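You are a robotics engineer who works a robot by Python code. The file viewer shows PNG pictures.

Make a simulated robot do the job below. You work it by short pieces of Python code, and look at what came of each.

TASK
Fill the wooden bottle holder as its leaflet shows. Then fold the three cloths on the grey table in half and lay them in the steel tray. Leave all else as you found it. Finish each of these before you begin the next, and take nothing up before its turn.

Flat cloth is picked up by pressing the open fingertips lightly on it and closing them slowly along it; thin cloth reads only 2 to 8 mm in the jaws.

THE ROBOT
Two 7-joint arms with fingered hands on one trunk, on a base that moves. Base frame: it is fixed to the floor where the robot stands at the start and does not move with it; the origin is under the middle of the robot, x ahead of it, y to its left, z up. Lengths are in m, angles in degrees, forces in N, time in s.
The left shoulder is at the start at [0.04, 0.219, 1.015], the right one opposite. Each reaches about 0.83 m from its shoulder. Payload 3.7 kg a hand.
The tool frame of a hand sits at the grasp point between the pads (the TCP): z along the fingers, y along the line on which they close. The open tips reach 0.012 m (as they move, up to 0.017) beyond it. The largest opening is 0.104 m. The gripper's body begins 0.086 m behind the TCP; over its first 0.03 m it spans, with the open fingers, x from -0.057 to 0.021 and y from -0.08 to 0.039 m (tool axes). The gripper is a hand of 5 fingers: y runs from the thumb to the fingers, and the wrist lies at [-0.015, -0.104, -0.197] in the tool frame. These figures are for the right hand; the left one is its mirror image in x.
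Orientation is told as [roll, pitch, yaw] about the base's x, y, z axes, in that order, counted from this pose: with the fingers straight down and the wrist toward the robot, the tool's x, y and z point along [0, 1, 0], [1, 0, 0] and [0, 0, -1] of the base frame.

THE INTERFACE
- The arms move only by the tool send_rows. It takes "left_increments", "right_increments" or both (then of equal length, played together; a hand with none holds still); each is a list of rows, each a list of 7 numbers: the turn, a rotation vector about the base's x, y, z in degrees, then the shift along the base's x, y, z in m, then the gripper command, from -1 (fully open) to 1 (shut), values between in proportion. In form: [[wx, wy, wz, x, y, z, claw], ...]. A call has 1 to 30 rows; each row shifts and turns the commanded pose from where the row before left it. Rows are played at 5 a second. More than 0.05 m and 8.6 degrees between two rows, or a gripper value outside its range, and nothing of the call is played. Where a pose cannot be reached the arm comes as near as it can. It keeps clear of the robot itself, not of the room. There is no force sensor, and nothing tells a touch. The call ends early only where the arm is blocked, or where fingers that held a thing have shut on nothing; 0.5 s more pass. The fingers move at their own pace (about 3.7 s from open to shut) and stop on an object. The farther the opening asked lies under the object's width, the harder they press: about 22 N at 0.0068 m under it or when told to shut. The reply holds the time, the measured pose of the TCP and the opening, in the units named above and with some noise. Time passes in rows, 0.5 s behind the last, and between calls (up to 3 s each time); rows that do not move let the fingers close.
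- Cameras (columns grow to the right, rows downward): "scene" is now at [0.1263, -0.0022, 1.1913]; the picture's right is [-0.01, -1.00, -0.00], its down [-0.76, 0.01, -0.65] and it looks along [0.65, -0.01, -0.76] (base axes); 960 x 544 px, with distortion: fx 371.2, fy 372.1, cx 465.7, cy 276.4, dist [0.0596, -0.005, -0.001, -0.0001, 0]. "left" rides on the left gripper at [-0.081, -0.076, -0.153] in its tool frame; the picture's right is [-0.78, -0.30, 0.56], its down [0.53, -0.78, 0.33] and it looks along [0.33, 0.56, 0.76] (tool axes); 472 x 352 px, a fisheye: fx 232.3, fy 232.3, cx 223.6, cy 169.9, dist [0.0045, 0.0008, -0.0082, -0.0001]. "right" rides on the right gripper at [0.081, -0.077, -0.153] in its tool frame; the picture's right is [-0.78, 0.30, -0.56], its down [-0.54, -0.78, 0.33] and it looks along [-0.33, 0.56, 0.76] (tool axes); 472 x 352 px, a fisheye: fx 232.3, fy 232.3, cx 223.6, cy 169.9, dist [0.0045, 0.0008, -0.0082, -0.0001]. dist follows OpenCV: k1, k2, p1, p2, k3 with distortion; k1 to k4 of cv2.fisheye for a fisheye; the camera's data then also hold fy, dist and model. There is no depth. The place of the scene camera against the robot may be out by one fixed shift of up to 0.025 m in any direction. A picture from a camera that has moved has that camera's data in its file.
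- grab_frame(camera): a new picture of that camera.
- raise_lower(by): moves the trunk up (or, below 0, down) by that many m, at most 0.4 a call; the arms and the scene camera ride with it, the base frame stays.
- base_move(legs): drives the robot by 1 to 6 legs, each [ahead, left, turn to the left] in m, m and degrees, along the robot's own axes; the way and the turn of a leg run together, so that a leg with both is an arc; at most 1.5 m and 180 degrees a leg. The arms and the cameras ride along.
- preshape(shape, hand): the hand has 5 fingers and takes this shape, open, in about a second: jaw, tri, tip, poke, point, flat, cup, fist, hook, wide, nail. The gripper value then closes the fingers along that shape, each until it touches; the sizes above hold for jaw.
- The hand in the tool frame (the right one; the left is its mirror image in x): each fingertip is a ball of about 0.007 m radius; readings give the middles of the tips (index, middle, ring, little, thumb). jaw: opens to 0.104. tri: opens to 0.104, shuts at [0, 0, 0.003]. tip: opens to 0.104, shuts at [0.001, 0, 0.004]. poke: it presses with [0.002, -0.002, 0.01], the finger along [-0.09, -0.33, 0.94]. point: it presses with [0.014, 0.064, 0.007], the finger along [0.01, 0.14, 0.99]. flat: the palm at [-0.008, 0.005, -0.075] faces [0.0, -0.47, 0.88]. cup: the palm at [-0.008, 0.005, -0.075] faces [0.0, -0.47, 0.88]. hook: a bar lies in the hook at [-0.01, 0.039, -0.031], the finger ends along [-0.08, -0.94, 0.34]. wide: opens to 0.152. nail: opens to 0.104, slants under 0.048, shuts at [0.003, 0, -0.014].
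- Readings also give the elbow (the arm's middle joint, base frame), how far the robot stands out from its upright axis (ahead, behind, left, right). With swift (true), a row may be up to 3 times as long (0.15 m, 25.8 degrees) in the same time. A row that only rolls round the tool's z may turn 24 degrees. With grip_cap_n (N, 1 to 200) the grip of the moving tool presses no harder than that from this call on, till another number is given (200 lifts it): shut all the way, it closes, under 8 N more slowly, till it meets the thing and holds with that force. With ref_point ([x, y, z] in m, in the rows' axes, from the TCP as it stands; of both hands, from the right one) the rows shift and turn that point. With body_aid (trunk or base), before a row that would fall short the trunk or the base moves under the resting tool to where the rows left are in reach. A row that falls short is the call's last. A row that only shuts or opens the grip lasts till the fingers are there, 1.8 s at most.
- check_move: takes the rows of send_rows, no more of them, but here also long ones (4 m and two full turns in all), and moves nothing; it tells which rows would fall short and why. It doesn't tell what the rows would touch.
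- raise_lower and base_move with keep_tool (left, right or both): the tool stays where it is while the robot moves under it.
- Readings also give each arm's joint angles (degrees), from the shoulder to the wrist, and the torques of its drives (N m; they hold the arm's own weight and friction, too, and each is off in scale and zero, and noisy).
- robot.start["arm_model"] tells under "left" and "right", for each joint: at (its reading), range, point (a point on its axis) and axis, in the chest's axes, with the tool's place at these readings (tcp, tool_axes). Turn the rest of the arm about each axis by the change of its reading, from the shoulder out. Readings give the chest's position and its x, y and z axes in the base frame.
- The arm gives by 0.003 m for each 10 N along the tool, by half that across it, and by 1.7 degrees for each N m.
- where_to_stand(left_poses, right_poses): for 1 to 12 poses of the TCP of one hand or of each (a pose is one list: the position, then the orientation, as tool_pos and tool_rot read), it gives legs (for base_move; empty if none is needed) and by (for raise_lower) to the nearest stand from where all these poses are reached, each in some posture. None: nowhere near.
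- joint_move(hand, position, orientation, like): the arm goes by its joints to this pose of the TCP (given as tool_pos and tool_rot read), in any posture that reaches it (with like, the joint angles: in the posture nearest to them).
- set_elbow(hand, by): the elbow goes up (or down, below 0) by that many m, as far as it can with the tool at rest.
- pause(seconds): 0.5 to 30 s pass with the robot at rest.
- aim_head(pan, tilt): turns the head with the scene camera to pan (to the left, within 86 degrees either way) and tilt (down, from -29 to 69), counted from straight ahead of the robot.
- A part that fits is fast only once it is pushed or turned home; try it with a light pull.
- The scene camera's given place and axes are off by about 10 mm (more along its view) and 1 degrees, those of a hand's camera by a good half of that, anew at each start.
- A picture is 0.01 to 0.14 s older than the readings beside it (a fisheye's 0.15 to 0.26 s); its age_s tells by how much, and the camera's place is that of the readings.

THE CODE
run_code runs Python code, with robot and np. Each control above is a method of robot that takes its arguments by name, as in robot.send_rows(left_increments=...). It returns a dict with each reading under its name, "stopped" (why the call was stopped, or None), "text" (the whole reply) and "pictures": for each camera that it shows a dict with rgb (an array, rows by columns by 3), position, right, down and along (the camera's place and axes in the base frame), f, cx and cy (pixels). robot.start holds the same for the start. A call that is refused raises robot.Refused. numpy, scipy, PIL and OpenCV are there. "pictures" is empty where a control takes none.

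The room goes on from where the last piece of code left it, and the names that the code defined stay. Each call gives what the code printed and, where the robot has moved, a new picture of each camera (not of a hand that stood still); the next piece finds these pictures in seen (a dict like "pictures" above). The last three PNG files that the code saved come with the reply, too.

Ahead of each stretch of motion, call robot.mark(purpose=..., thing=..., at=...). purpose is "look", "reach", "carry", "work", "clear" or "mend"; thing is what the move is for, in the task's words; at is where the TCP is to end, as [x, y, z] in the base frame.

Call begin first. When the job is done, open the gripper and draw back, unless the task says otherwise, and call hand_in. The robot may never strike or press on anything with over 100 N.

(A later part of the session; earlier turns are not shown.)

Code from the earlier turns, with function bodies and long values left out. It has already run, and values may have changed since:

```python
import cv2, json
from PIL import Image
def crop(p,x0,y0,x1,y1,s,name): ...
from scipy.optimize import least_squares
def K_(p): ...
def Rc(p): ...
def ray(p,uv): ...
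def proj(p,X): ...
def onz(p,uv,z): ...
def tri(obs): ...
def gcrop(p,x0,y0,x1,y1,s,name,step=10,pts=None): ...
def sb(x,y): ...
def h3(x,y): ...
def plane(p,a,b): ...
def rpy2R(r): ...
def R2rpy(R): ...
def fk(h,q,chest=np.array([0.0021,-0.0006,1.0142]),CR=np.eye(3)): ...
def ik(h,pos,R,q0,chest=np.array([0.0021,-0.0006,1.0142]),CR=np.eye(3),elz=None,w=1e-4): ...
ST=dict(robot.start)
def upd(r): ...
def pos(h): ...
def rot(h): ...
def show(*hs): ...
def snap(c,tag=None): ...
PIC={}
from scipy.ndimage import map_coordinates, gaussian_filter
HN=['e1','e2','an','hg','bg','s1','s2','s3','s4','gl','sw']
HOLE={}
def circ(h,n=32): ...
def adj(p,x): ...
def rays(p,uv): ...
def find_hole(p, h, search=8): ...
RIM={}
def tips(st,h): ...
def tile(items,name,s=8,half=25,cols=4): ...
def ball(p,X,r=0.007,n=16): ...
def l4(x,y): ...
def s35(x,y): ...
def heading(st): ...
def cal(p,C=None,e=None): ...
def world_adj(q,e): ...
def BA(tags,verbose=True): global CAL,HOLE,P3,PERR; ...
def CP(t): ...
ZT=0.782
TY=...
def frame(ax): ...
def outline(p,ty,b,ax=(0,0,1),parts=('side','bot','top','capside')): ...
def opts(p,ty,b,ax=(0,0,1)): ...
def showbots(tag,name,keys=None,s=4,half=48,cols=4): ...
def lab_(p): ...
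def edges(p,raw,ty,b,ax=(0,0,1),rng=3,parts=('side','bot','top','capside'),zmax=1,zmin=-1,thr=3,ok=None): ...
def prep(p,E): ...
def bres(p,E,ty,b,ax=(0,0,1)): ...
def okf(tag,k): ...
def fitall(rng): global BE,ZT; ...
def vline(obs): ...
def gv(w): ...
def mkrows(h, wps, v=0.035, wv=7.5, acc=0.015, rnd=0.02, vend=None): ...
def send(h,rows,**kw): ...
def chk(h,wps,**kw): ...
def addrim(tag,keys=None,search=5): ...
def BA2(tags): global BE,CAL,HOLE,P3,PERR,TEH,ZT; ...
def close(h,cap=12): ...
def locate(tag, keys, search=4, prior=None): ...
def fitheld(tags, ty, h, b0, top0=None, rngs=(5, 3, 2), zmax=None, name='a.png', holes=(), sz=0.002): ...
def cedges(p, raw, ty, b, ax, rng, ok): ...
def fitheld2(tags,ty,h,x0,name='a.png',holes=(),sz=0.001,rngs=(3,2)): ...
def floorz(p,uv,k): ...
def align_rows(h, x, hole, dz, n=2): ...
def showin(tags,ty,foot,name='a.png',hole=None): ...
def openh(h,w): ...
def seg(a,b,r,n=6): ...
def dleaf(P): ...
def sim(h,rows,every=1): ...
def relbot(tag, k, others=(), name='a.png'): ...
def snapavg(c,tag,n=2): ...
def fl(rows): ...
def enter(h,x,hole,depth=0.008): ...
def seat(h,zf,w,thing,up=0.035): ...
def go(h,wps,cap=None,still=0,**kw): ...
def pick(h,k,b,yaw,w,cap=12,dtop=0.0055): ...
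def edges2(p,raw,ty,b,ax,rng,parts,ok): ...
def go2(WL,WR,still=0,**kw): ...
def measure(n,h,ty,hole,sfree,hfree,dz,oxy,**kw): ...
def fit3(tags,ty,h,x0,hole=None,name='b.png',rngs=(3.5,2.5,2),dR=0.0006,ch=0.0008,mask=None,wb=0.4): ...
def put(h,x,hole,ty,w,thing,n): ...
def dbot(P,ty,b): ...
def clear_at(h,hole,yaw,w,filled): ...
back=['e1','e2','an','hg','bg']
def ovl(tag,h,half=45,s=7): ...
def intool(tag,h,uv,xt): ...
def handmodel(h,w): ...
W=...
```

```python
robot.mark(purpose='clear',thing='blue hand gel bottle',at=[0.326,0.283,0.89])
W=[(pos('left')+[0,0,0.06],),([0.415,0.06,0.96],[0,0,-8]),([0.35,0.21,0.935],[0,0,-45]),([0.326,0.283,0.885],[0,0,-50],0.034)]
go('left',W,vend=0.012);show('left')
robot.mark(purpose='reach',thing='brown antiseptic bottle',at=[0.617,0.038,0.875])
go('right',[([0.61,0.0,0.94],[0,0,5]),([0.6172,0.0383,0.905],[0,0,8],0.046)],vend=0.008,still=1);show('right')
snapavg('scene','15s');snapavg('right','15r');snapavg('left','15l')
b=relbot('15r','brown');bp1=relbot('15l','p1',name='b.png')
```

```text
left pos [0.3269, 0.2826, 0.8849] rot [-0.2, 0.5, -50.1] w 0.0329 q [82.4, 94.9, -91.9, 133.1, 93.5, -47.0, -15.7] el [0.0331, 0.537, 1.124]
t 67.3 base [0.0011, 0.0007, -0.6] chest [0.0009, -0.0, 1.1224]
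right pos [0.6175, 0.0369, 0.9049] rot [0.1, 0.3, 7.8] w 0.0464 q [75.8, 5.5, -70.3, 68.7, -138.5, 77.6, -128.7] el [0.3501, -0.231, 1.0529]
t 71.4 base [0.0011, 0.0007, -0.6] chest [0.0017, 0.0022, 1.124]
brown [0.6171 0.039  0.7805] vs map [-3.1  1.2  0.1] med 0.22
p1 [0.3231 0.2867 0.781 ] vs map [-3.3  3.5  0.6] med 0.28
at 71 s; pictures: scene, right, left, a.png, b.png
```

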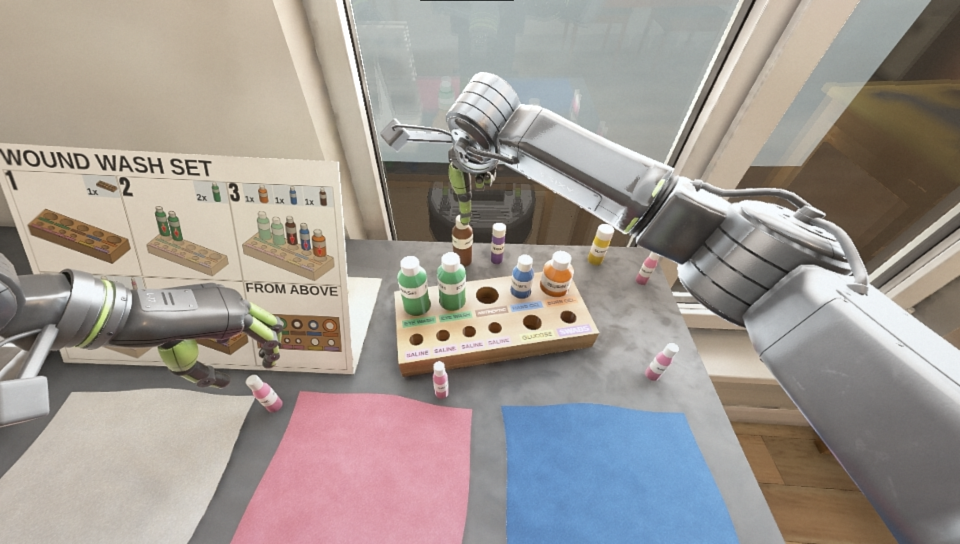

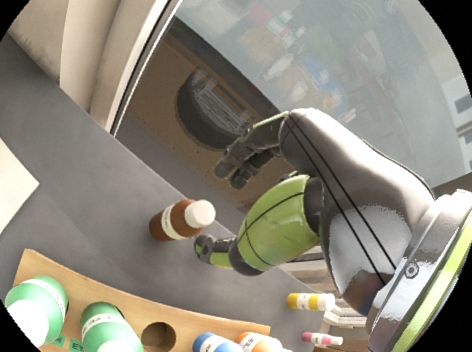

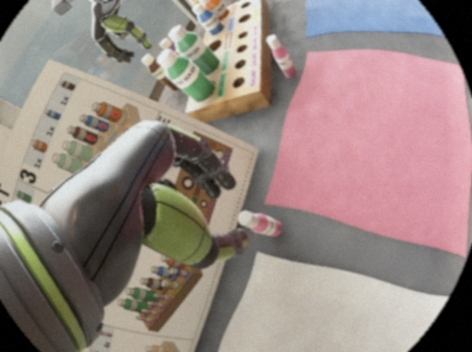

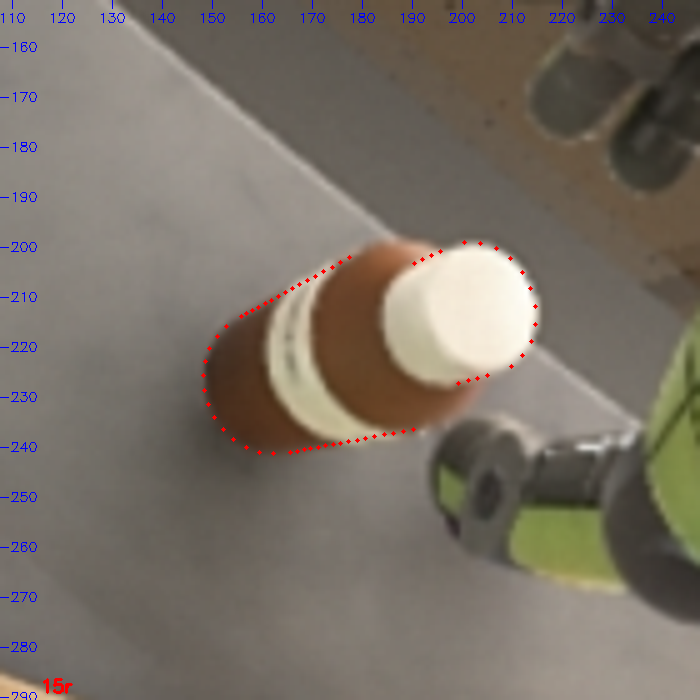

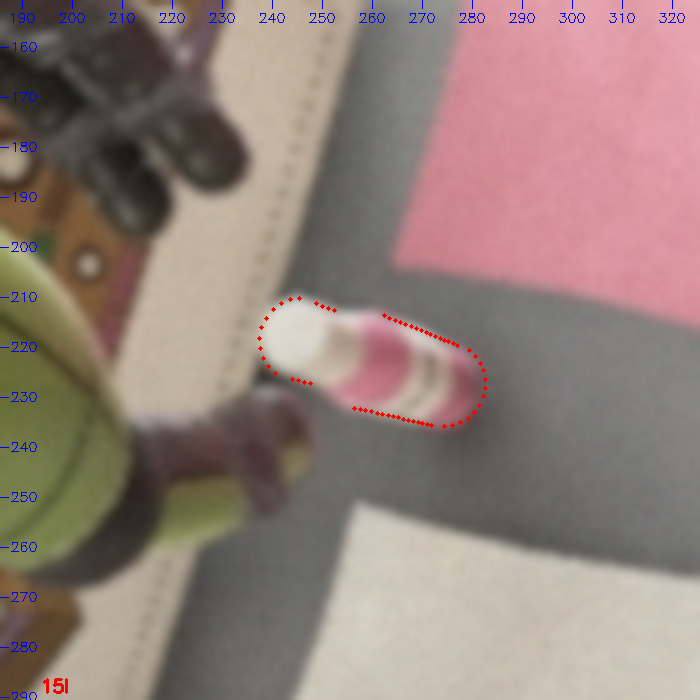

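```python
dz,oxy=pick('right','brown',b,8,0.046,dtop=0.0052)
robot.mark(purpose='carry',thing='brown antiseptic bottle',at=[0.502,-0.008,0.889])
tgt=np.r_[HOLE['an'][:2]+oxy,0.827+dz]-TEH['right']
go('right',[(pos('right')+[0,0,0.056],),(tgt+[0.015,0.004,0.008],),(tgt,)],vend=0.008,still=1);show('right')
x=measure('16','right','brown','an',['s1','s2','s3','s4','gl','sw'],['s1','s2','s3','s4','gl'],dz,oxy)
```

```text
grip 0.0159 [[ 0.0084  0.0153  0.0045]
 [-0.0095  0.0115  0.0019]
 [-0.0006 -0.0144  0.0028]]
right pos [0.6164, 0.0384, 0.8753] rot [0.0, -0.1, 8.3] w 0.0159 q [73.3, 5.8, -72.2, 68.7, -140.4, 74.4, -127.7] el [0.3461, -0.2322, 1.0389]
t 74.4 base [0.0011, 0.0007, -0.6] chest [0.0018, 0.0022, 1.124]
right pos [0.5005, -0.0081, 0.9211] rot [0.0, -0.1, 8.3] w 0.0143 q [72.7, 21.0, -70.8, 105.9, -137.7, 92.6, -113.9] el [0.331, -0.3148, 1.041]
t 77.4 base [0.0011, 0.0007, -0.6] chest [0.0014, 0.0018, 1.1241]
16s err [ 0.0211 -0.0476 -0.1671] [ 0.02  0.03 -0.02] {'s1': 0.17, 's2': 0.14, 's3': 0.16, 's4': 0.15, 'gl': 0.12, 'sw': 0.11}
16r err [ 2.4019 -1.2676  1.9174] [-0.17 -0.    0.01] {'s1': 0.11, 's2': 0.16, 's3': 0.14, 's4': 0.09, 'gl': 0.13}
expected foot [ 0.5036 -0.0092  0.8262]
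foot [ 0.4995 -0.0056  0.826 ] tilt [ 2.48 -1.12] bias [ 0.48 -0.13] med {'16s': (42, 0.35), '16r': (43, 0.35)} top-tcp [3.4 0.5 7.3]
to hole [ 4.7 -3.  -7. ]
at 77 s; pictures: scene, right, b.png
```

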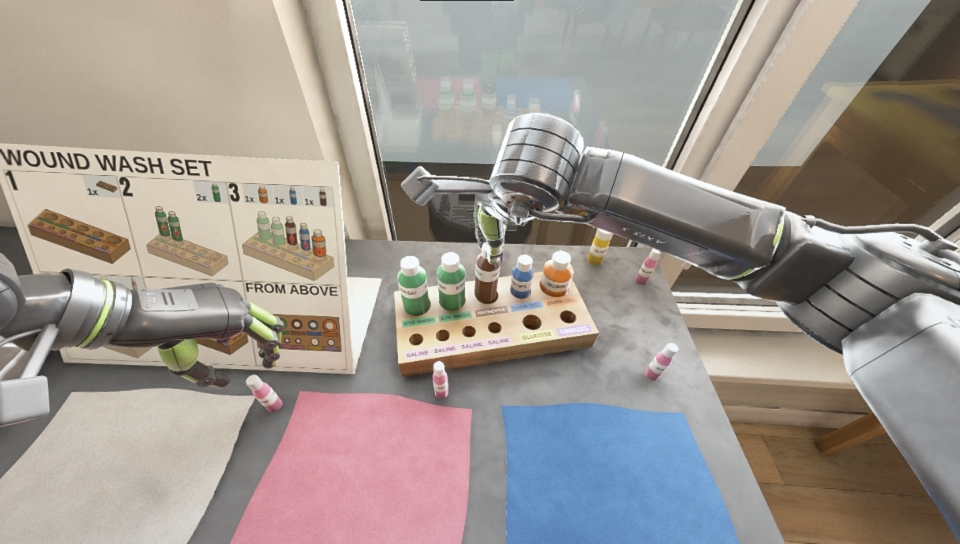

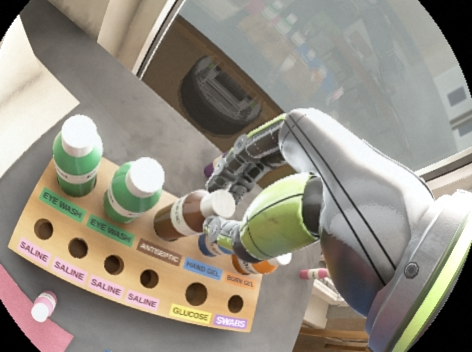

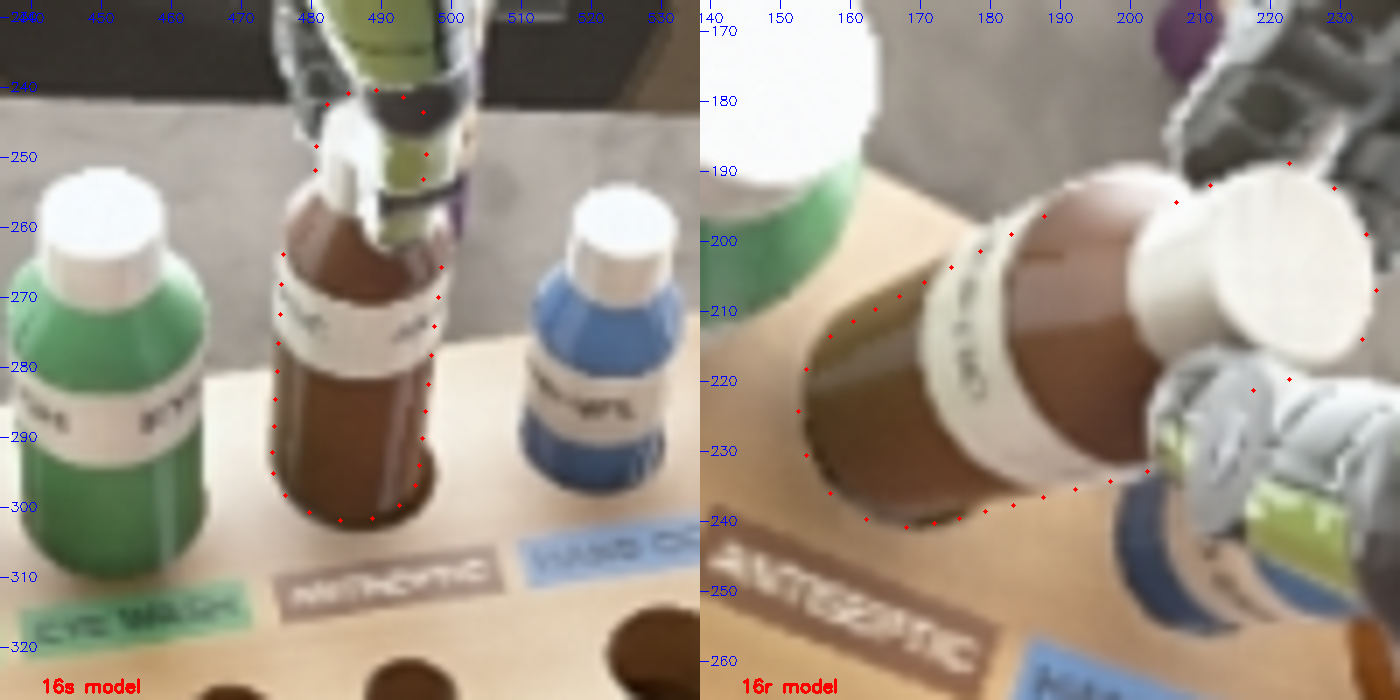

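```python
def coarse(tags,ty,h,x0,dR=0.0005,lim=0.007):
    T=list(TY[ty]);T[0]-=dR;top=x0[:3]+[0,0,T[4]];best=[];Q={t:CP(t) for t in tags}
    for dx in np.arange(-lim,lim+1e-4,0.0007):
        for dy in np.arange(-lim,lim+1e-4,0.0007):
            b=x0[:3]+[dx,dy,0];ax=top-b;sc_=0
            for t in tags:
                O=[o for o in outline(Q[t],T,b,ax,('side',)) if o[3]>0.008];X=np.array([o[1] for o in O]);U=proj(Q[t],X)
                N=proj(Q[t],X+1e-4*np.array([o[2] for o in O]))-U;N/=np.linalg.norm(N,axis=1)[:,None];L=lab_(PIC[t])
                S=lambda P:np.stack([map_coordinates(L[...,i],[P[:,1],P[:,0]],order=1,mode='nearest') for i in range(3)],-1)
                sc_+=np.sqrt(np.linalg.norm(S(U+N)-S(U-N),axis=1)).mean()
            best.append((sc_,dx,dy))
    s,dx,dy=max(best);print('coarse',round(dx*1000,1),round(dy*1000,1));return np.r_[x0[:3]+[dx,dy,0],-dx/T[4],-dy/T[4]]
x0=coarse(['16s','16r'],'brown','right',np.r_[0.5036,-0.0087,0.8262,0,0])
x=fit3(['16s','16r'],'brown','right',x0,'an',rngs=(2,1.5),wb=0.15)
```

```text
coarse -2.8 3.5
foot [ 0.5026 -0.0056  0.8261] tilt [ 0.53 -1.35] bias [0.44 0.36] med {'16s': (37, 0.3), '16r': (42, 0.31)} top-tcp [3.  0.1 7.4]
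to hole [ 1.7 -3.  -7.1]
at 77 s; pictures: b.png
```

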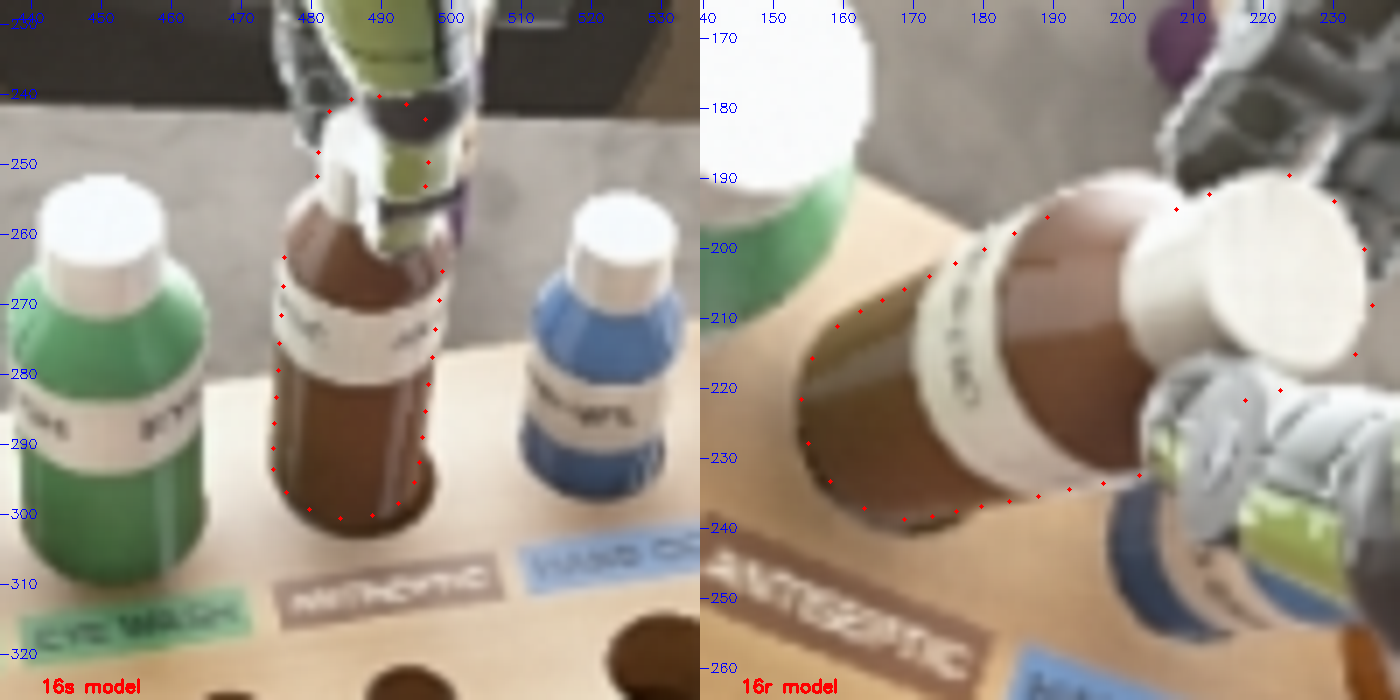

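```python
x[0]=0.5031;x[3]=np.radians(0.3)
ok,zf=put('right',x,'an','brown',0.042,'brown antiseptic bottle','16')
if ok:
    robot.mark(purpose='reach',thing='purple swabs bottle',at=[0.621,-0.026,0.855])
    go('right',[(pos('right')+[0,0,0.035],),([0.605,-0.024,0.915],[0,0,-15]),([0.6215,-0.0263,0.885],[0,0,-20],0.044)],vend=0.008,still=1);show('right')
    snapavg('scene','17s');snapavg('right','17r');b=relbot('17r','purple')
```

```text
right pos [0.5013, -0.0086, 0.9057] rot [-1.4, -0.4, 8.3] w 0.0143 q [71.9, 20.7, -72.7, 105.5, -139.7, 91.9, -113.6] el [0.33, -0.313, 1.036]
t 78.9 base [0.0011, 0.0007, -0.6] chest [0.0013, 0.0018, 1.1241]
sank 0.01540000000000008 asked 0.015111092214910691 [15.42, -0.1, 6.89, 1.08, -0.94, -0.53, 0.29]
lag -0.0002889077850893873 shift in hand px [0 0] 0.9830106
sank 0.016899999999999915 asked 0.01743949707121417 [15.39, -0.08, 6.75, 0.76, -0.72, -0.38, 0.25]
after release 0.00029999999999996696 0.0424
right pos [0.6221, -0.0259, 0.8847] rot [-0.4, 0.3, -20.2] w 0.0432 q [77.5, 8.1, -77.3, 69.0, -141.5, 88.0, -102.3] el [0.3499, -0.2451, 1.061]
t 83.4 base [0.0011, 0.0007, -0.6] chest [0.0018, 0.0019, 1.1248]
purple [ 0.622  -0.0251  0.7788] vs map [-2.3  2.2 -1.6] med 0.21
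at 83 s; pictures: scene, right, a.png
```

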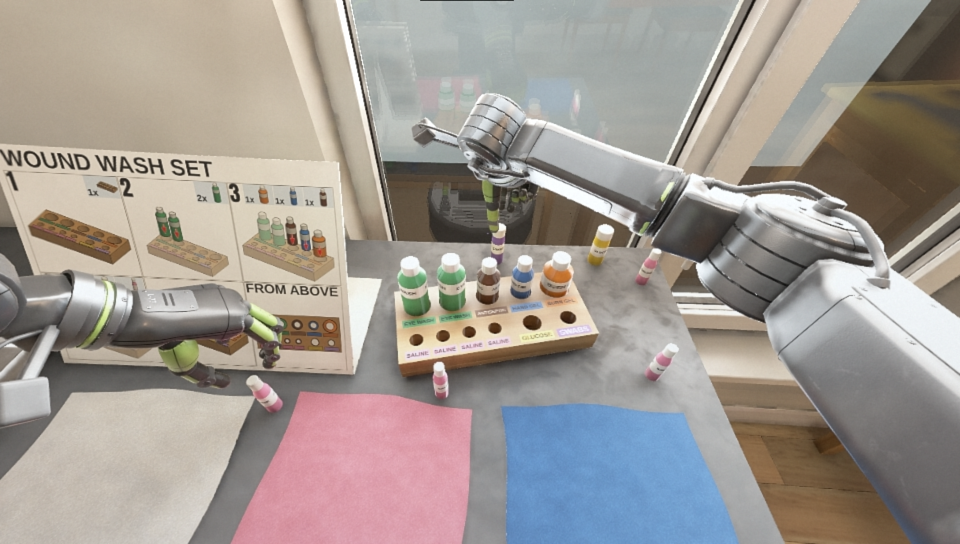

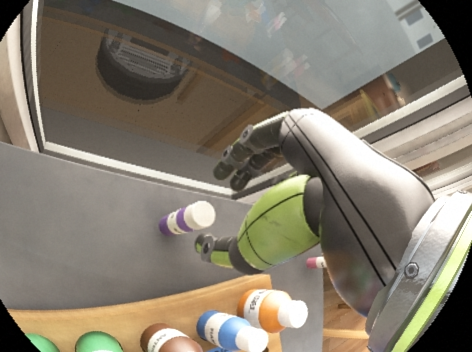

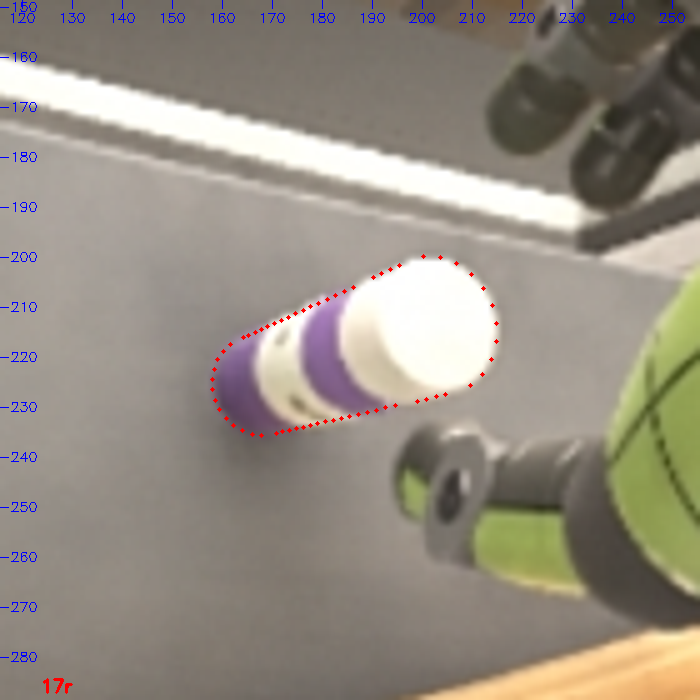

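```python
TEH['right'][:2]=[0.0025,-0.001]
b=np.array([0.6218,-0.0256,ZT])
dz,oxy=pick('right','purple',b,-20,0.044,cap=10,dtop=0.0052)
robot.mark(purpose='carry',thing='purple swabs bottle',at=[0.463,-0.133,0.869])
tgt=np.r_[HOLE['sw'][:2]+oxy,0.827+dz]-TEH['right']
W=[(pos('right')+[-0.01,-0.008,0.10],),([0.56,-0.075,0.99],[0,0,-25]),(np.r_[tgt[:2]+[0.01,0.005],0.985],[0,0,-30]),(tgt+[0,0,0.03],),(tgt,)]
go('right',W,vend=0.008,still=1);show('right')
def measure(n,h,ty,hole,sfree,hfree,dz,oxy,**kw):
    snapavg('scene',n+'s',3);snapavg(h,n+h[0],3)
    locate(n+'s',sfree);locate(n+h[0],hfree,search=6)
    e=PERR[n+h[0]];de=e[:3]+np.cross(e[3:],pos(h)-PIC[n+h[0]]['position']);de[2]=0.5*(de[2]+TEH[h][2])
    x0=np.r_[pos(h)+de-np.r_[oxy,dz],0,0];print('expected foot',x0[:3])
    x0=coarse([n+'s',n+h[0]],ty,h,x0,lim=0.0049)
    return fit3([n+'s',n+h[0]],ty,h,x0,hole,rngs=(2,1.5),wb=0.25,**kw)
x=measure('18','right','purple','sw',['s1','s2','s3','s4','gl'],['s1','s2','s3','s4','gl'],dz,oxy)
```

```text
grip 0.0149 [[ 0.0094  0.0147  0.0049]
 [-0.0091  0.0149  0.0032]
 [ 0.0007 -0.0159  0.0027]]
right pos [0.6212, -0.0257, 0.8553] rot [0.2, 0.0, -20.2] w 0.0149 q [74.9, 8.4, -79.0, 68.7, -143.4, 85.0, -100.3] el [0.3471, -0.2461, 1.047]
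t 86.2 base [0.0011, 0.0007, -0.6] chest [0.0018, 0.0018, 1.1248]
right pos [0.4624, -0.1335, 0.9015] rot [0.1, -0.1, -29.7] w 0.0143 q [95.0, 34.3, -100.6, 118.7, -123.9, 96.7, -65.6] el [0.3121, -0.3821, 1.1441]
t 89.4 base [0.0011, 0.0007, -0.6] chest [0.0011, 0.0014, 1.1235]
18s err [-0.0878 -0.0228  0.0572] [ 0.01  0.03 -0.  ] {'s1': 0.16, 's2': 0.17, 's3': 0.14, 's4': 0.14, 'gl': 0.11}
18r err [ 2.8063 -0.8563  2.601 ] [ 0.07 -0.02 -0.13] {'s3': 0.08, 's4': 0.1, 'gl': 0.13}
expected foot [ 0.4656 -0.1341  0.8268]
coarse 1.4 2.1
foot [ 0.4664 -0.1327  0.8267] tilt [ 0.18 -0.7 ] bias [0.23 0.49] med {'18s': (41, 0.4), '18r': (46, 0.26)} top-tcp [ 4.3 -0.2  7.6]
to hole [-0.5 -1.4 -7.8]
at 89 s; pictures: scene, right, b.png
```

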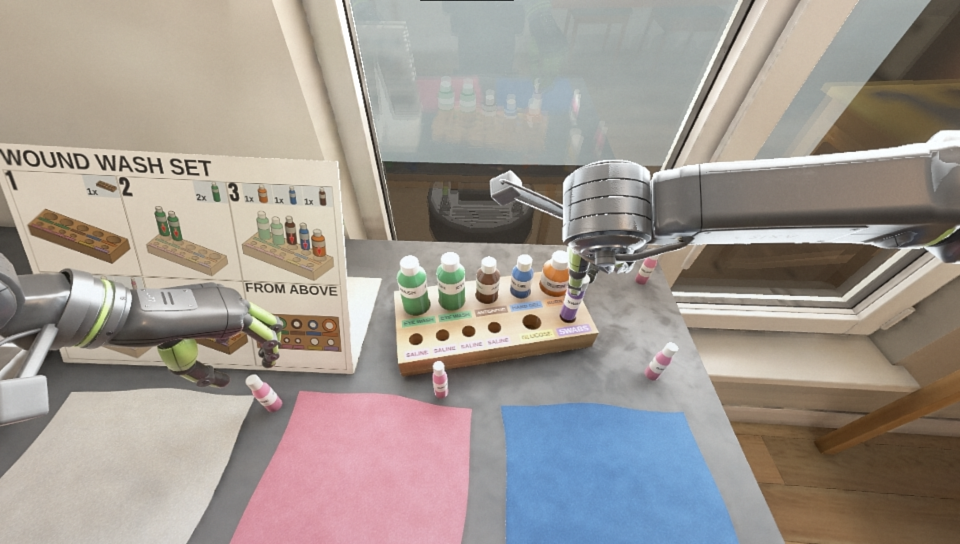

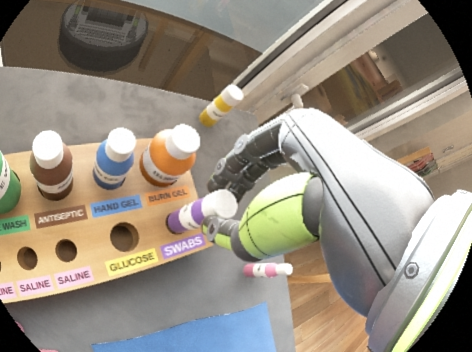

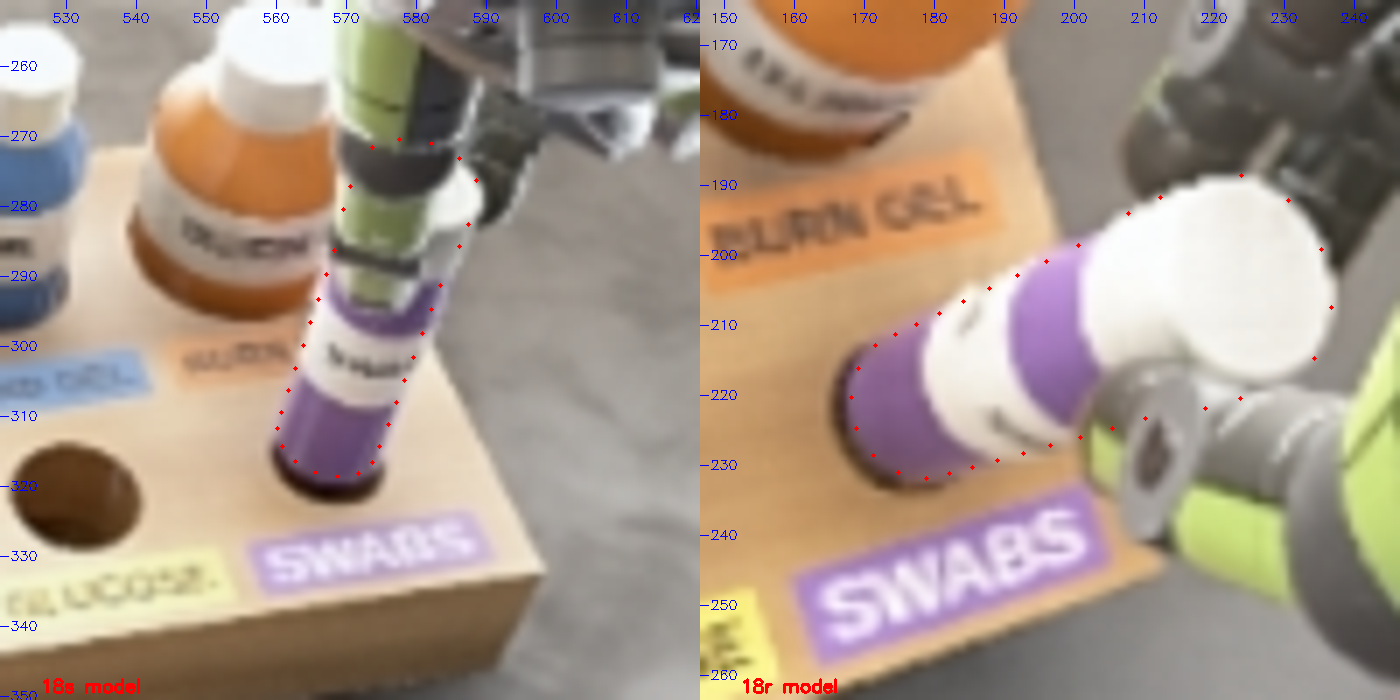

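```python
x[1]=-0.1330
ok,zf=put('right',x,'sw','purple',0.035,'purple swabs bottle','18')
if ok:
    robot.mark(purpose='reach',thing='yellow glucose bottle',at=[0.629,-0.214,0.85])
    go('right',[(pos('right')+[0,0,0.045],),([0.61,-0.208,0.91],[0,0,-25]),([0.6295,-0.2138,0.88],[0,0,-25],0.048)],vend=0.008,still=1);show('right')
    snapavg('scene','19s');snapavg('right','19r');b=relbot('19r','yellow')
```

```text
right pos [0.4618, -0.1333, 0.8857] rot [-0.3, -0.7, -29.7] w 0.0149 q [93.4, 33.6, -102.1, 118.4, -126.4, 96.3, -64.3] el [0.3152, -0.378, 1.136]
t 91.0 base [0.0011, 0.0007, -0.6] chest [0.0011, 0.0014, 1.1235]
sank 0.015799999999999925 asked 0.015797472897777554 [13.49, -0.4, 6.27, -0.59, -0.81, 0.2, 0.29]
lag -2.5271022223716244e-06 shift in hand px [0 0] 0.96475023
sank 0.01760000000000006 asked 0.01743949707121417 [13.75, -0.25, 6.33, -0.59, -0.76, 0.23, 0.25]
after release 0.00029999999999996696 0.0332
right pos [0.6296, -0.214, 0.8794] rot [-0.3, 0.0, -25.2] w 0.0443 q [91.2, 33.8, -100.7, 80.7, -124.5, 71.5, -98.8] el [0.3149, -0.3789, 1.1261]
t 95.9 base [0.0011, 0.0007, -0.6] chest [0.0015, 0.0012, 1.1235]
yellow [ 0.6309 -0.2153  0.7763] vs map [-1.  -0.5 -4.2] med 0.15
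at 96 s; pictures: scene, right, a.png
```

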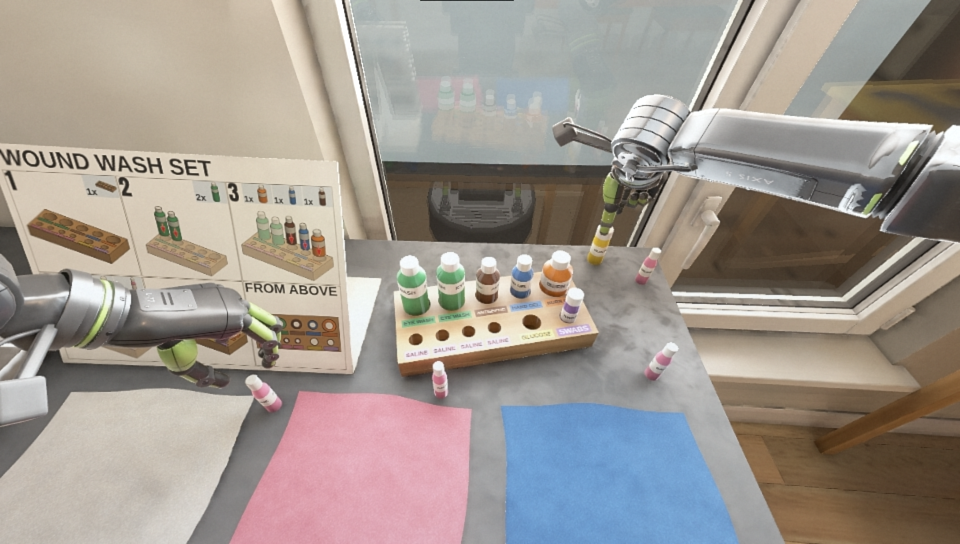

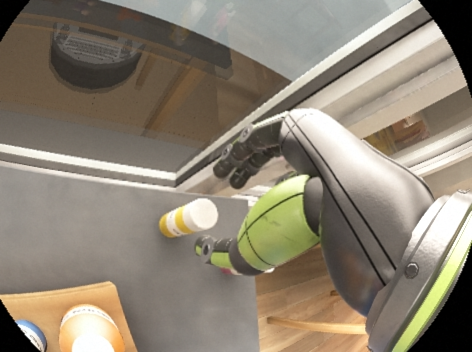

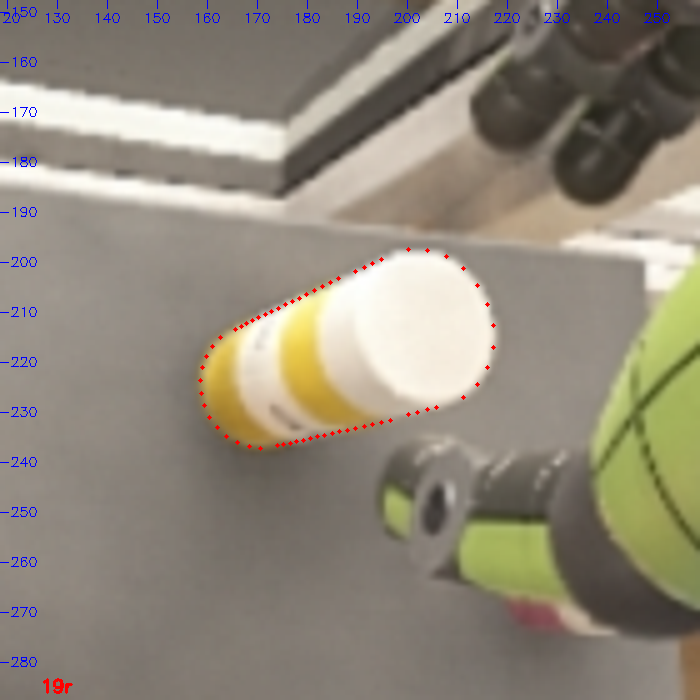

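```python
TY['yellow'][0]=0.0136;TY['yellow'][2]=0.0135
b=np.array([0.630,-0.2136,ZT])
dz,oxy=pick('right','yellow',b,-25,0.046,cap=10,dtop=0.0052)
robot.mark(purpose='carry',thing='yellow glucose bottle',at=[0.45,-0.077,0.864])
tgt=np.r_[HOLE['gl'][:2]+oxy,0.827+dz]-TEH['right']
W=[(pos('right')+[-0.012,0.008,0.09],),([0.57,-0.165,0.98],[0,0,-28]),(np.r_[tgt[:2]+[0.008,-0.004],0.975],[0,0,-30]),(tgt+[0,0,0.03],),(tgt,)]
go('right',W,vend=0.008,still=1);show('right')
x=measure('20','right','yellow','gl',['s1','s2','s3','s4'],['s1','s2','s3','s4'],dz,oxy)
```

```text
grip 0.0173 [[ 0.009   0.0162  0.0036]
 [-0.0092  0.0182  0.0037]
 [-0.0002 -0.0186  0.0035]]
right pos [0.6288, -0.213, 0.8507] rot [0.1, 0.3, -24.7] w 0.0173 q [88.4, 33.4, -101.5, 79.7, -126.5, 68.7, -97.6] el [0.315, -0.3772, 1.112]
t 98.7 base [0.0011, 0.0007, -0.6] chest [0.0014, 0.0012, 1.1235]
right pos [0.4499, -0.0756, 0.897] rot [0.0, -0.1, -30.2] w 0.0162 q [98.4, 22.5, -104.8, 115.3, -118.9, 96.7, -56.2] el [0.338, -0.3231, 1.1639]
t 101.9 base [0.0011, 0.0007, -0.6] chest [0.0012, 0.0018, 1.124]
20s err [-0.1937  0.0442  0.096 ] [ 0.01  0.03 -0.01] {'s1': 0.16, 's2': 0.13, 's3': 0.13, 's4': 0.15}
20r err [ 3.1754 -1.1945  5.0053] [-0.02 -0.07 -0.24] {'s2': 0.08, 's3': 0.16, 's4': 0.1}
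expected foot [ 0.454  -0.0776  0.8282]
coarse -0.7 2.8
foot [ 0.4537 -0.0751  0.8285] tilt [ 0.3  -2.12] bias [0.06 0.32] med {'20s': (32, 0.27), '20r': (44, 0.14)} top-tcp [ 4.2 -2.4  8.3]
to hole [-0.3 -2.8 -9.5]
at 102 s; pictures: scene, right, b.png
```

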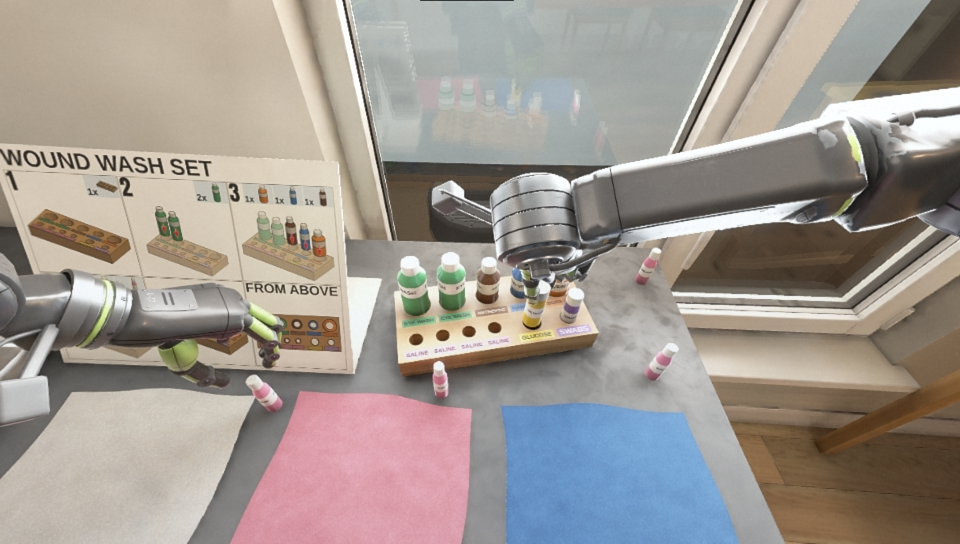

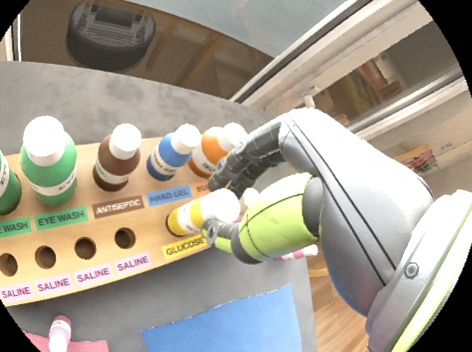

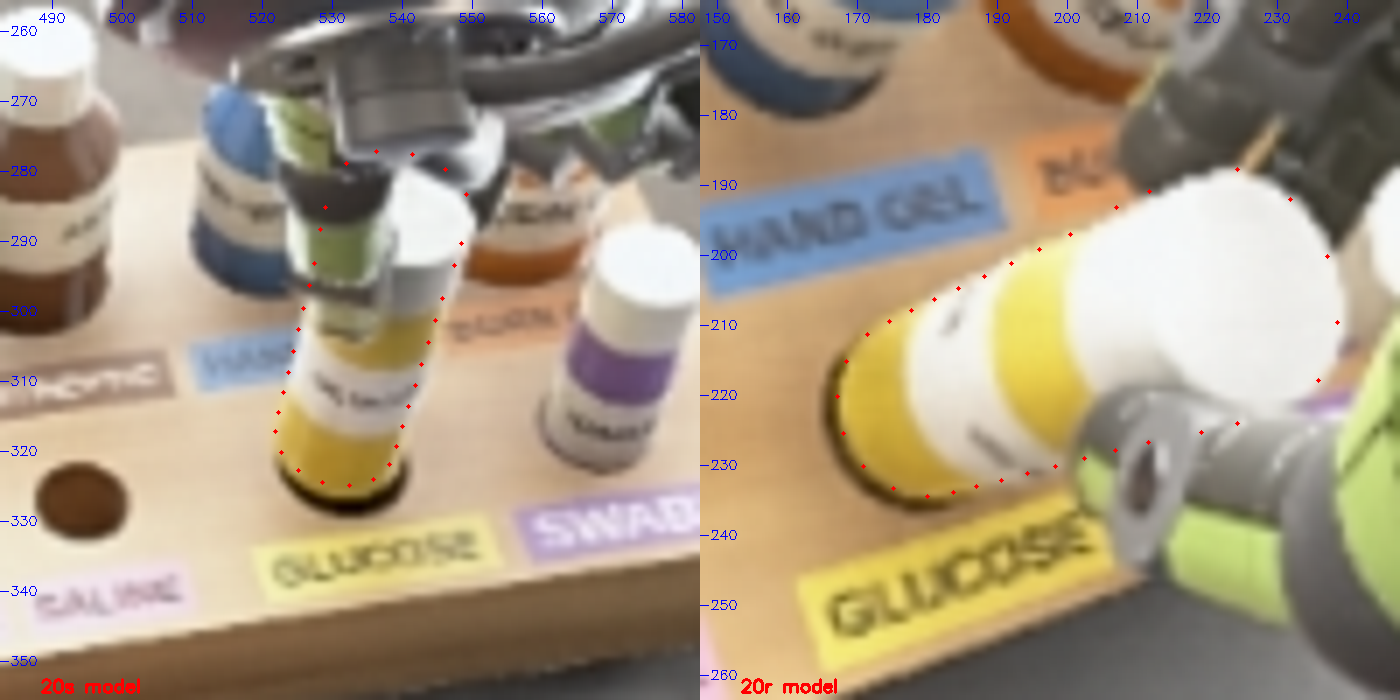

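```python
uH=HOLE['bg'][:2]-HOLE['e1'][:2];uH/=np.linalg.norm(uH);vH=np.array([-uH[1],uH[0]]);ZH=HOLE['e1'][2]
def ortho(p,raw,c,hu,hv,res=0.0005):
    a=np.arange(-round(hu/res),round(hu/res)+1)*res;b=-np.arange(-round(hv/res),round(hv/res)+1)*res
    A,B=np.meshgrid(a,b);X=np.stack([c[0]+A*uH[0]+B*vH[0],c[1]+A*uH[1]+B*vH[1],np.full(A.shape,ZH)],-1)
    U=proj(p,X.reshape(-1,3)).reshape(*A.shape,2).astype(np.float32)
    return cv2.remap(raw['rgb'],U[...,0],U[...,1],cv2.INTER_CUBIC)
cH=(P3['cFL'][:2]+P3['cFR'][:2]+P3['cNL'][:2]+P3['cNR'][:2])/4
Image.fromarray(np.vstack([ortho(CP(t),PIC[t],cH,0.16,0.075) for t in('16r','11r','5l')])).resize((1282,1806)).save('a.png')
print(cH,uH,vH,{k:(round((HOLE[k][:2]-cH)@uH,4),round((HOLE[k][:2]-cH)@vH,4)) for k in HN})
```

```text
[ 0.4723 -0.0156] [ 0.2166 -0.9763] [0.9763 0.2166] {'e1': (np.float64(-0.1142), np.float64(0.0327)), 'e2': (np.float64(-0.0576), np.float64(0.0327)), 'an': (np.float64(0.0), np.float64(0.0327)), 'hg': (np.float64(0.0566), np.float64(0.0327)), 'bg': (np.float64(0.1142), np.float64(0.0327)), 's1': (np.float64(-0.1211), np.float64(-0.0319)), 's2': (np.float64(-0.0814), np.float64(-0.0319)), 's3': (np.float64(-0.0417), np.float64(-0.0319)), 's4': (np.float64(-0.0019), np.float64(-0.0319)), 'gl': (np.float64(0.0567), np.float64(-0.0319)), 'sw': (np.float64(0.1142), np.float64(-0.0319))}
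at 102 s; pictures: a.png
```

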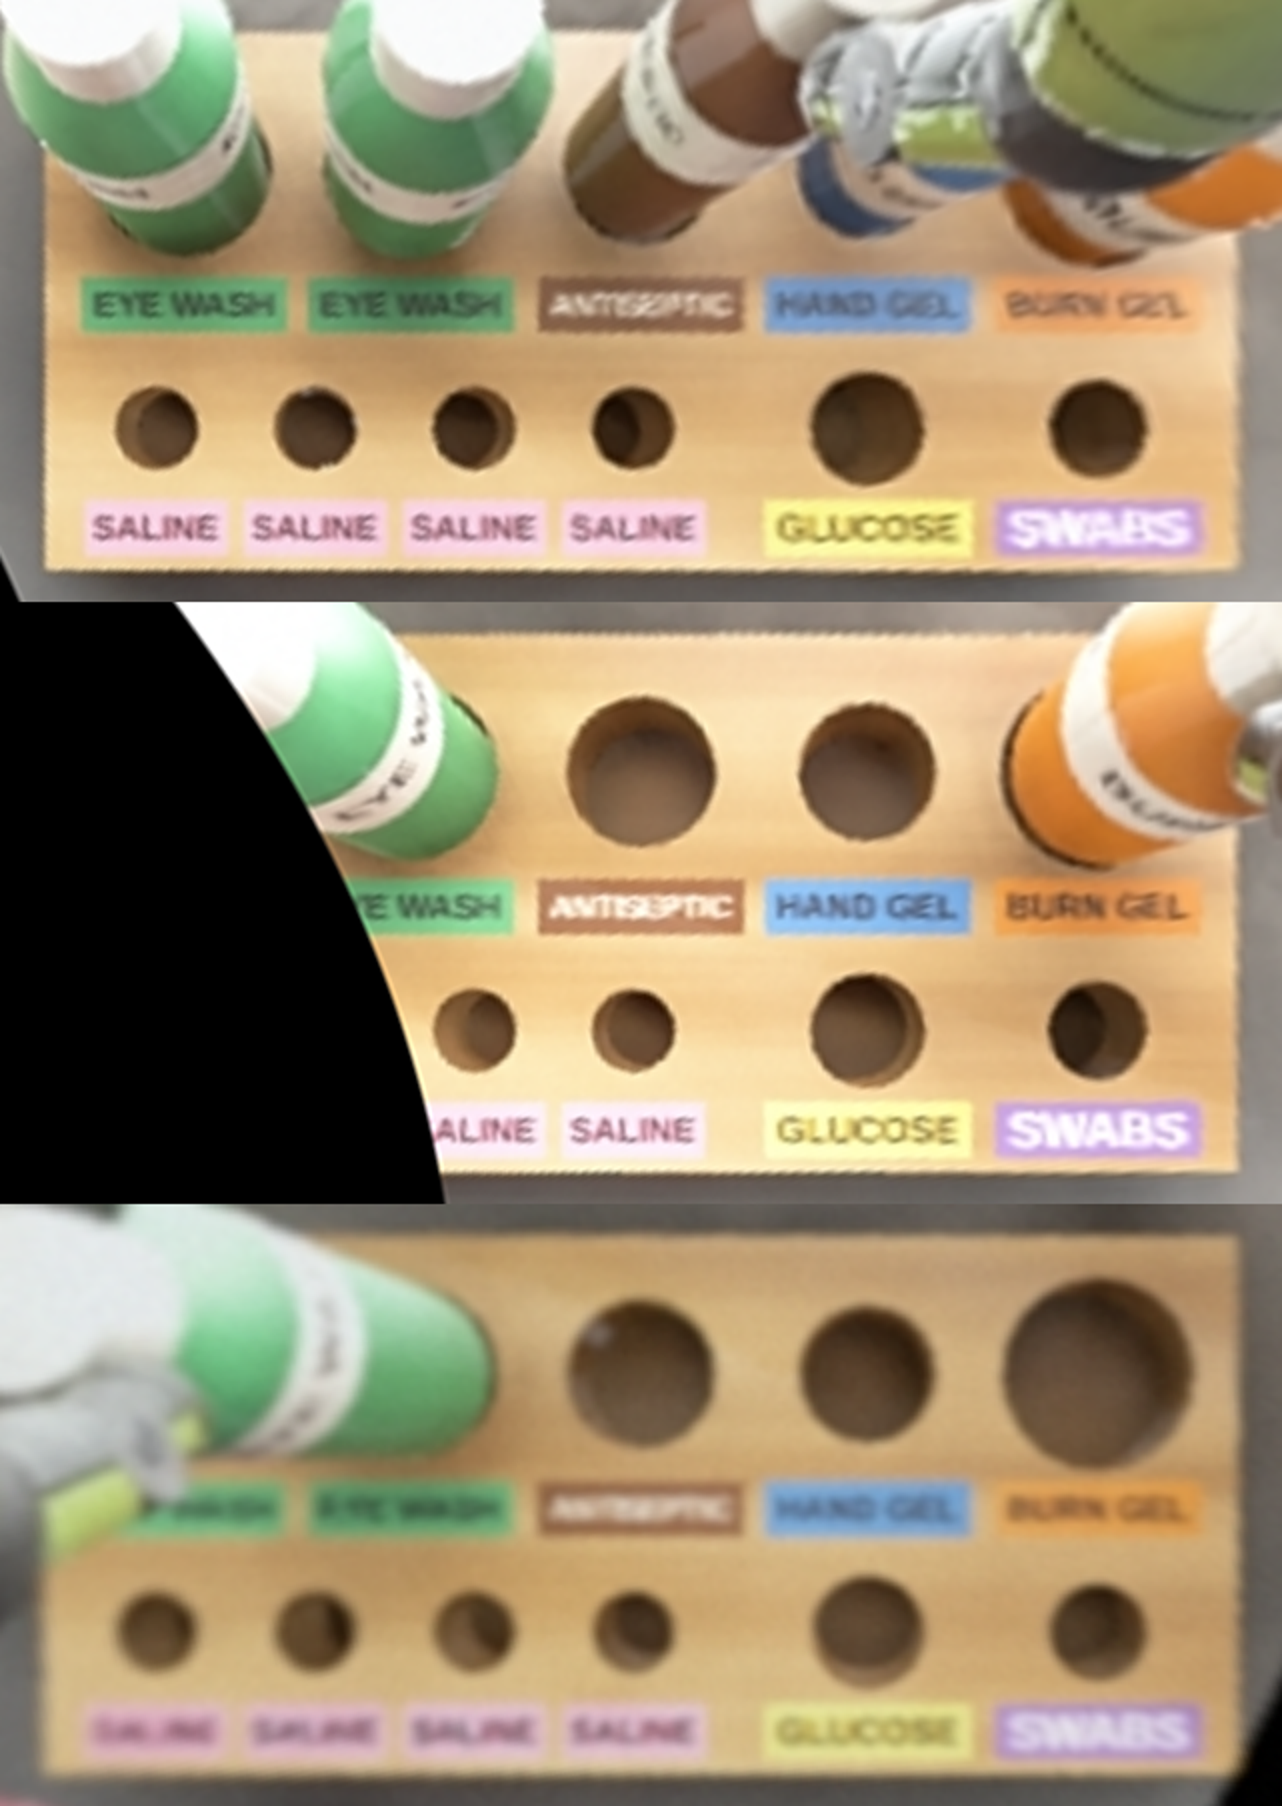

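```python
LAB={}
for k in HN:
    u=(HOLE[k][:2]-cH)@uH;v=-0.0012 if k in back else -0.057;hu=0.0195 if k[0]=='s' and k!='sw' else 0.0275
    c=cH+u*uH+v*vH;LAB[k]=(c,hu,ortho(CP('16r'),PIC['16r'],c,hu,0.0095))
def prepL(im,s):
    L=cv2.cvtColor(im.astype(np.float32)/255,cv2.COLOR_RGB2Lab);L[...,0]*=0.6;return cv2.GaussianBlur(L,(0,0),s)
def find_labels(p,raw,m=0.006,thr=0.8):
    out={}
    for k,(c,hu,T) in LAB.items():
        U=proj(p,[[*(c+a*hu*uH+b*0.009*vH),ZH] for a in(-1,1) for b in(-1,1)]);Hh,W=raw['rgb'].shape[:2]
        if U.min()<2 or U[:,0].max()>W-3 or U[:,1].max()>Hh-3:continue
        I=ortho(p,raw,c,hu+m,0.0095+m);r=cv2.matchTemplate(prepL(I,1.2),prepL(T,2.0),cv2.TM_CCOEFF_NORMED);j,i=np.unravel_index(r.argmax(),r.shape)
        if r.max()<thr or min(i,j)==0 or j==r.shape[0]-1 or i==r.shape[1]-1:continue
        sub=lambda a,b,c_:0.5*(a-c_)/(a-2*b+c_);n=round(m/0.0005)
        du=(i+sub(*r[j,i-1:i+2])-n)*0.0005;dv=-(j+sub(*r[j-1:j+2,i])-n)*0.0005
        out[k]=proj(p,[*(c+du*uH+dv*vH),ZH])
    return out
def locate(tag,keys,search=4,prior=None,quiet=False):
    raw=PIC[tag];c=raw['cam'];e0=np.zeros(6) if c=='scene' else np.r_[TEH[c],0,0,0]
    if prior is not None:e0=prior
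    e=e0.copy();sg=np.r_[[0.0007]*3,[np.radians(.12)]*3] if c=='scene' else np.r_[[0.0015]*3,[np.radians(.25)]*3]
    for it in range(2):
        p=cal(raw,None,e);RIM[tag]={}
        for k in keys:
            r=find_hole(p,HOLE[k],search)
            if r is not None:RIM[tag][k]=r[0]
        D={k:rays(raw,v) for k,v in RIM[tag].items()};LB_={k:rays(raw,[v])[0] for k,v in find_labels(p,raw).items()}
        def res(e):
            q=cal(raw,None,e);o=q['position'];out={};lo={}
            for k,d in D.items():
                w=d@Rc(q).T;X=o+w*((ZH-o[2])/w[:,2])[:,None];r=np.hypot(X[:,0]-HOLE[k][0],X[:,1]-HOLE[k][1])-HOLE[k][3];out[k]=r-np.median(r)*0.8
            for k,d in LB_.items():
                w=Rc(q)@d;lo[k]=(o+w*(ZH-o[2])/w[2])[:2]-LAB[k][0]
            return out,lo
        def f(e):
            a,b=res(e);return np.concatenate([(e-e0)/sg]+[r/0.0006 for r in a.values()]+[r/(0.0004 if c=='scene' else 0.0002) for r in b.values()])
        e=least_squares(f,e,x_scale=1e-3,loss='soft_l1').x
    PERR[tag]=e;a,b=res(e)
    if not quiet:print(tag,'err',(e[:3]*1000).round(1),np.degrees(e[3:]).round(2),{k:round(float(r.std())*1000,2) for k,r in a.items()},'labels',{k:round(float(np.linalg.norm(r))*1000,2) for k,r in b.items()})
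    return CP(tag)
x=measure('20','right','yellow','gl',['s1','s2','s3','s4'],['s1','s2','s3','s4'],dz,oxy)
```

```text
20s err [-0.3  0.   0.1] [ 0.    0.02 -0.  ] {'s1': 0.14, 's2': 0.12, 's3': 0.15, 's4': 0.17} labels {'e1': 0.09, 'e2': 0.49, 'an': 0.51, 's1': 0.24, 's2': 0.23, 's3': 0.27, 's4': 0.2, 'sw': 0.18}
20r err [ 3.3 -1.2  4.9] [-0.02 -0.05 -0.22] {'s2': 0.1, 's3': 0.15, 's4': 0.11} labels {'e2': 0.14, 'an': 0.23, 'hg': 0.03, 's2': 0.08, 's3': 0.07, 's4': 0.13}
expected foot [ 0.4541 -0.0776  0.8281]
coarse -0.7 2.8
foot [ 0.4537 -0.0752  0.8284] tilt [ 0.28 -2.07] bias [0.05 0.33] med {'20s': (31, 0.25), '20r': (44, 0.15)} top-tcp [ 4.2 -2.4  8.3]
to hole [-0.3 -2.7 -9.4]
at 102 s; pictures: b.png
```

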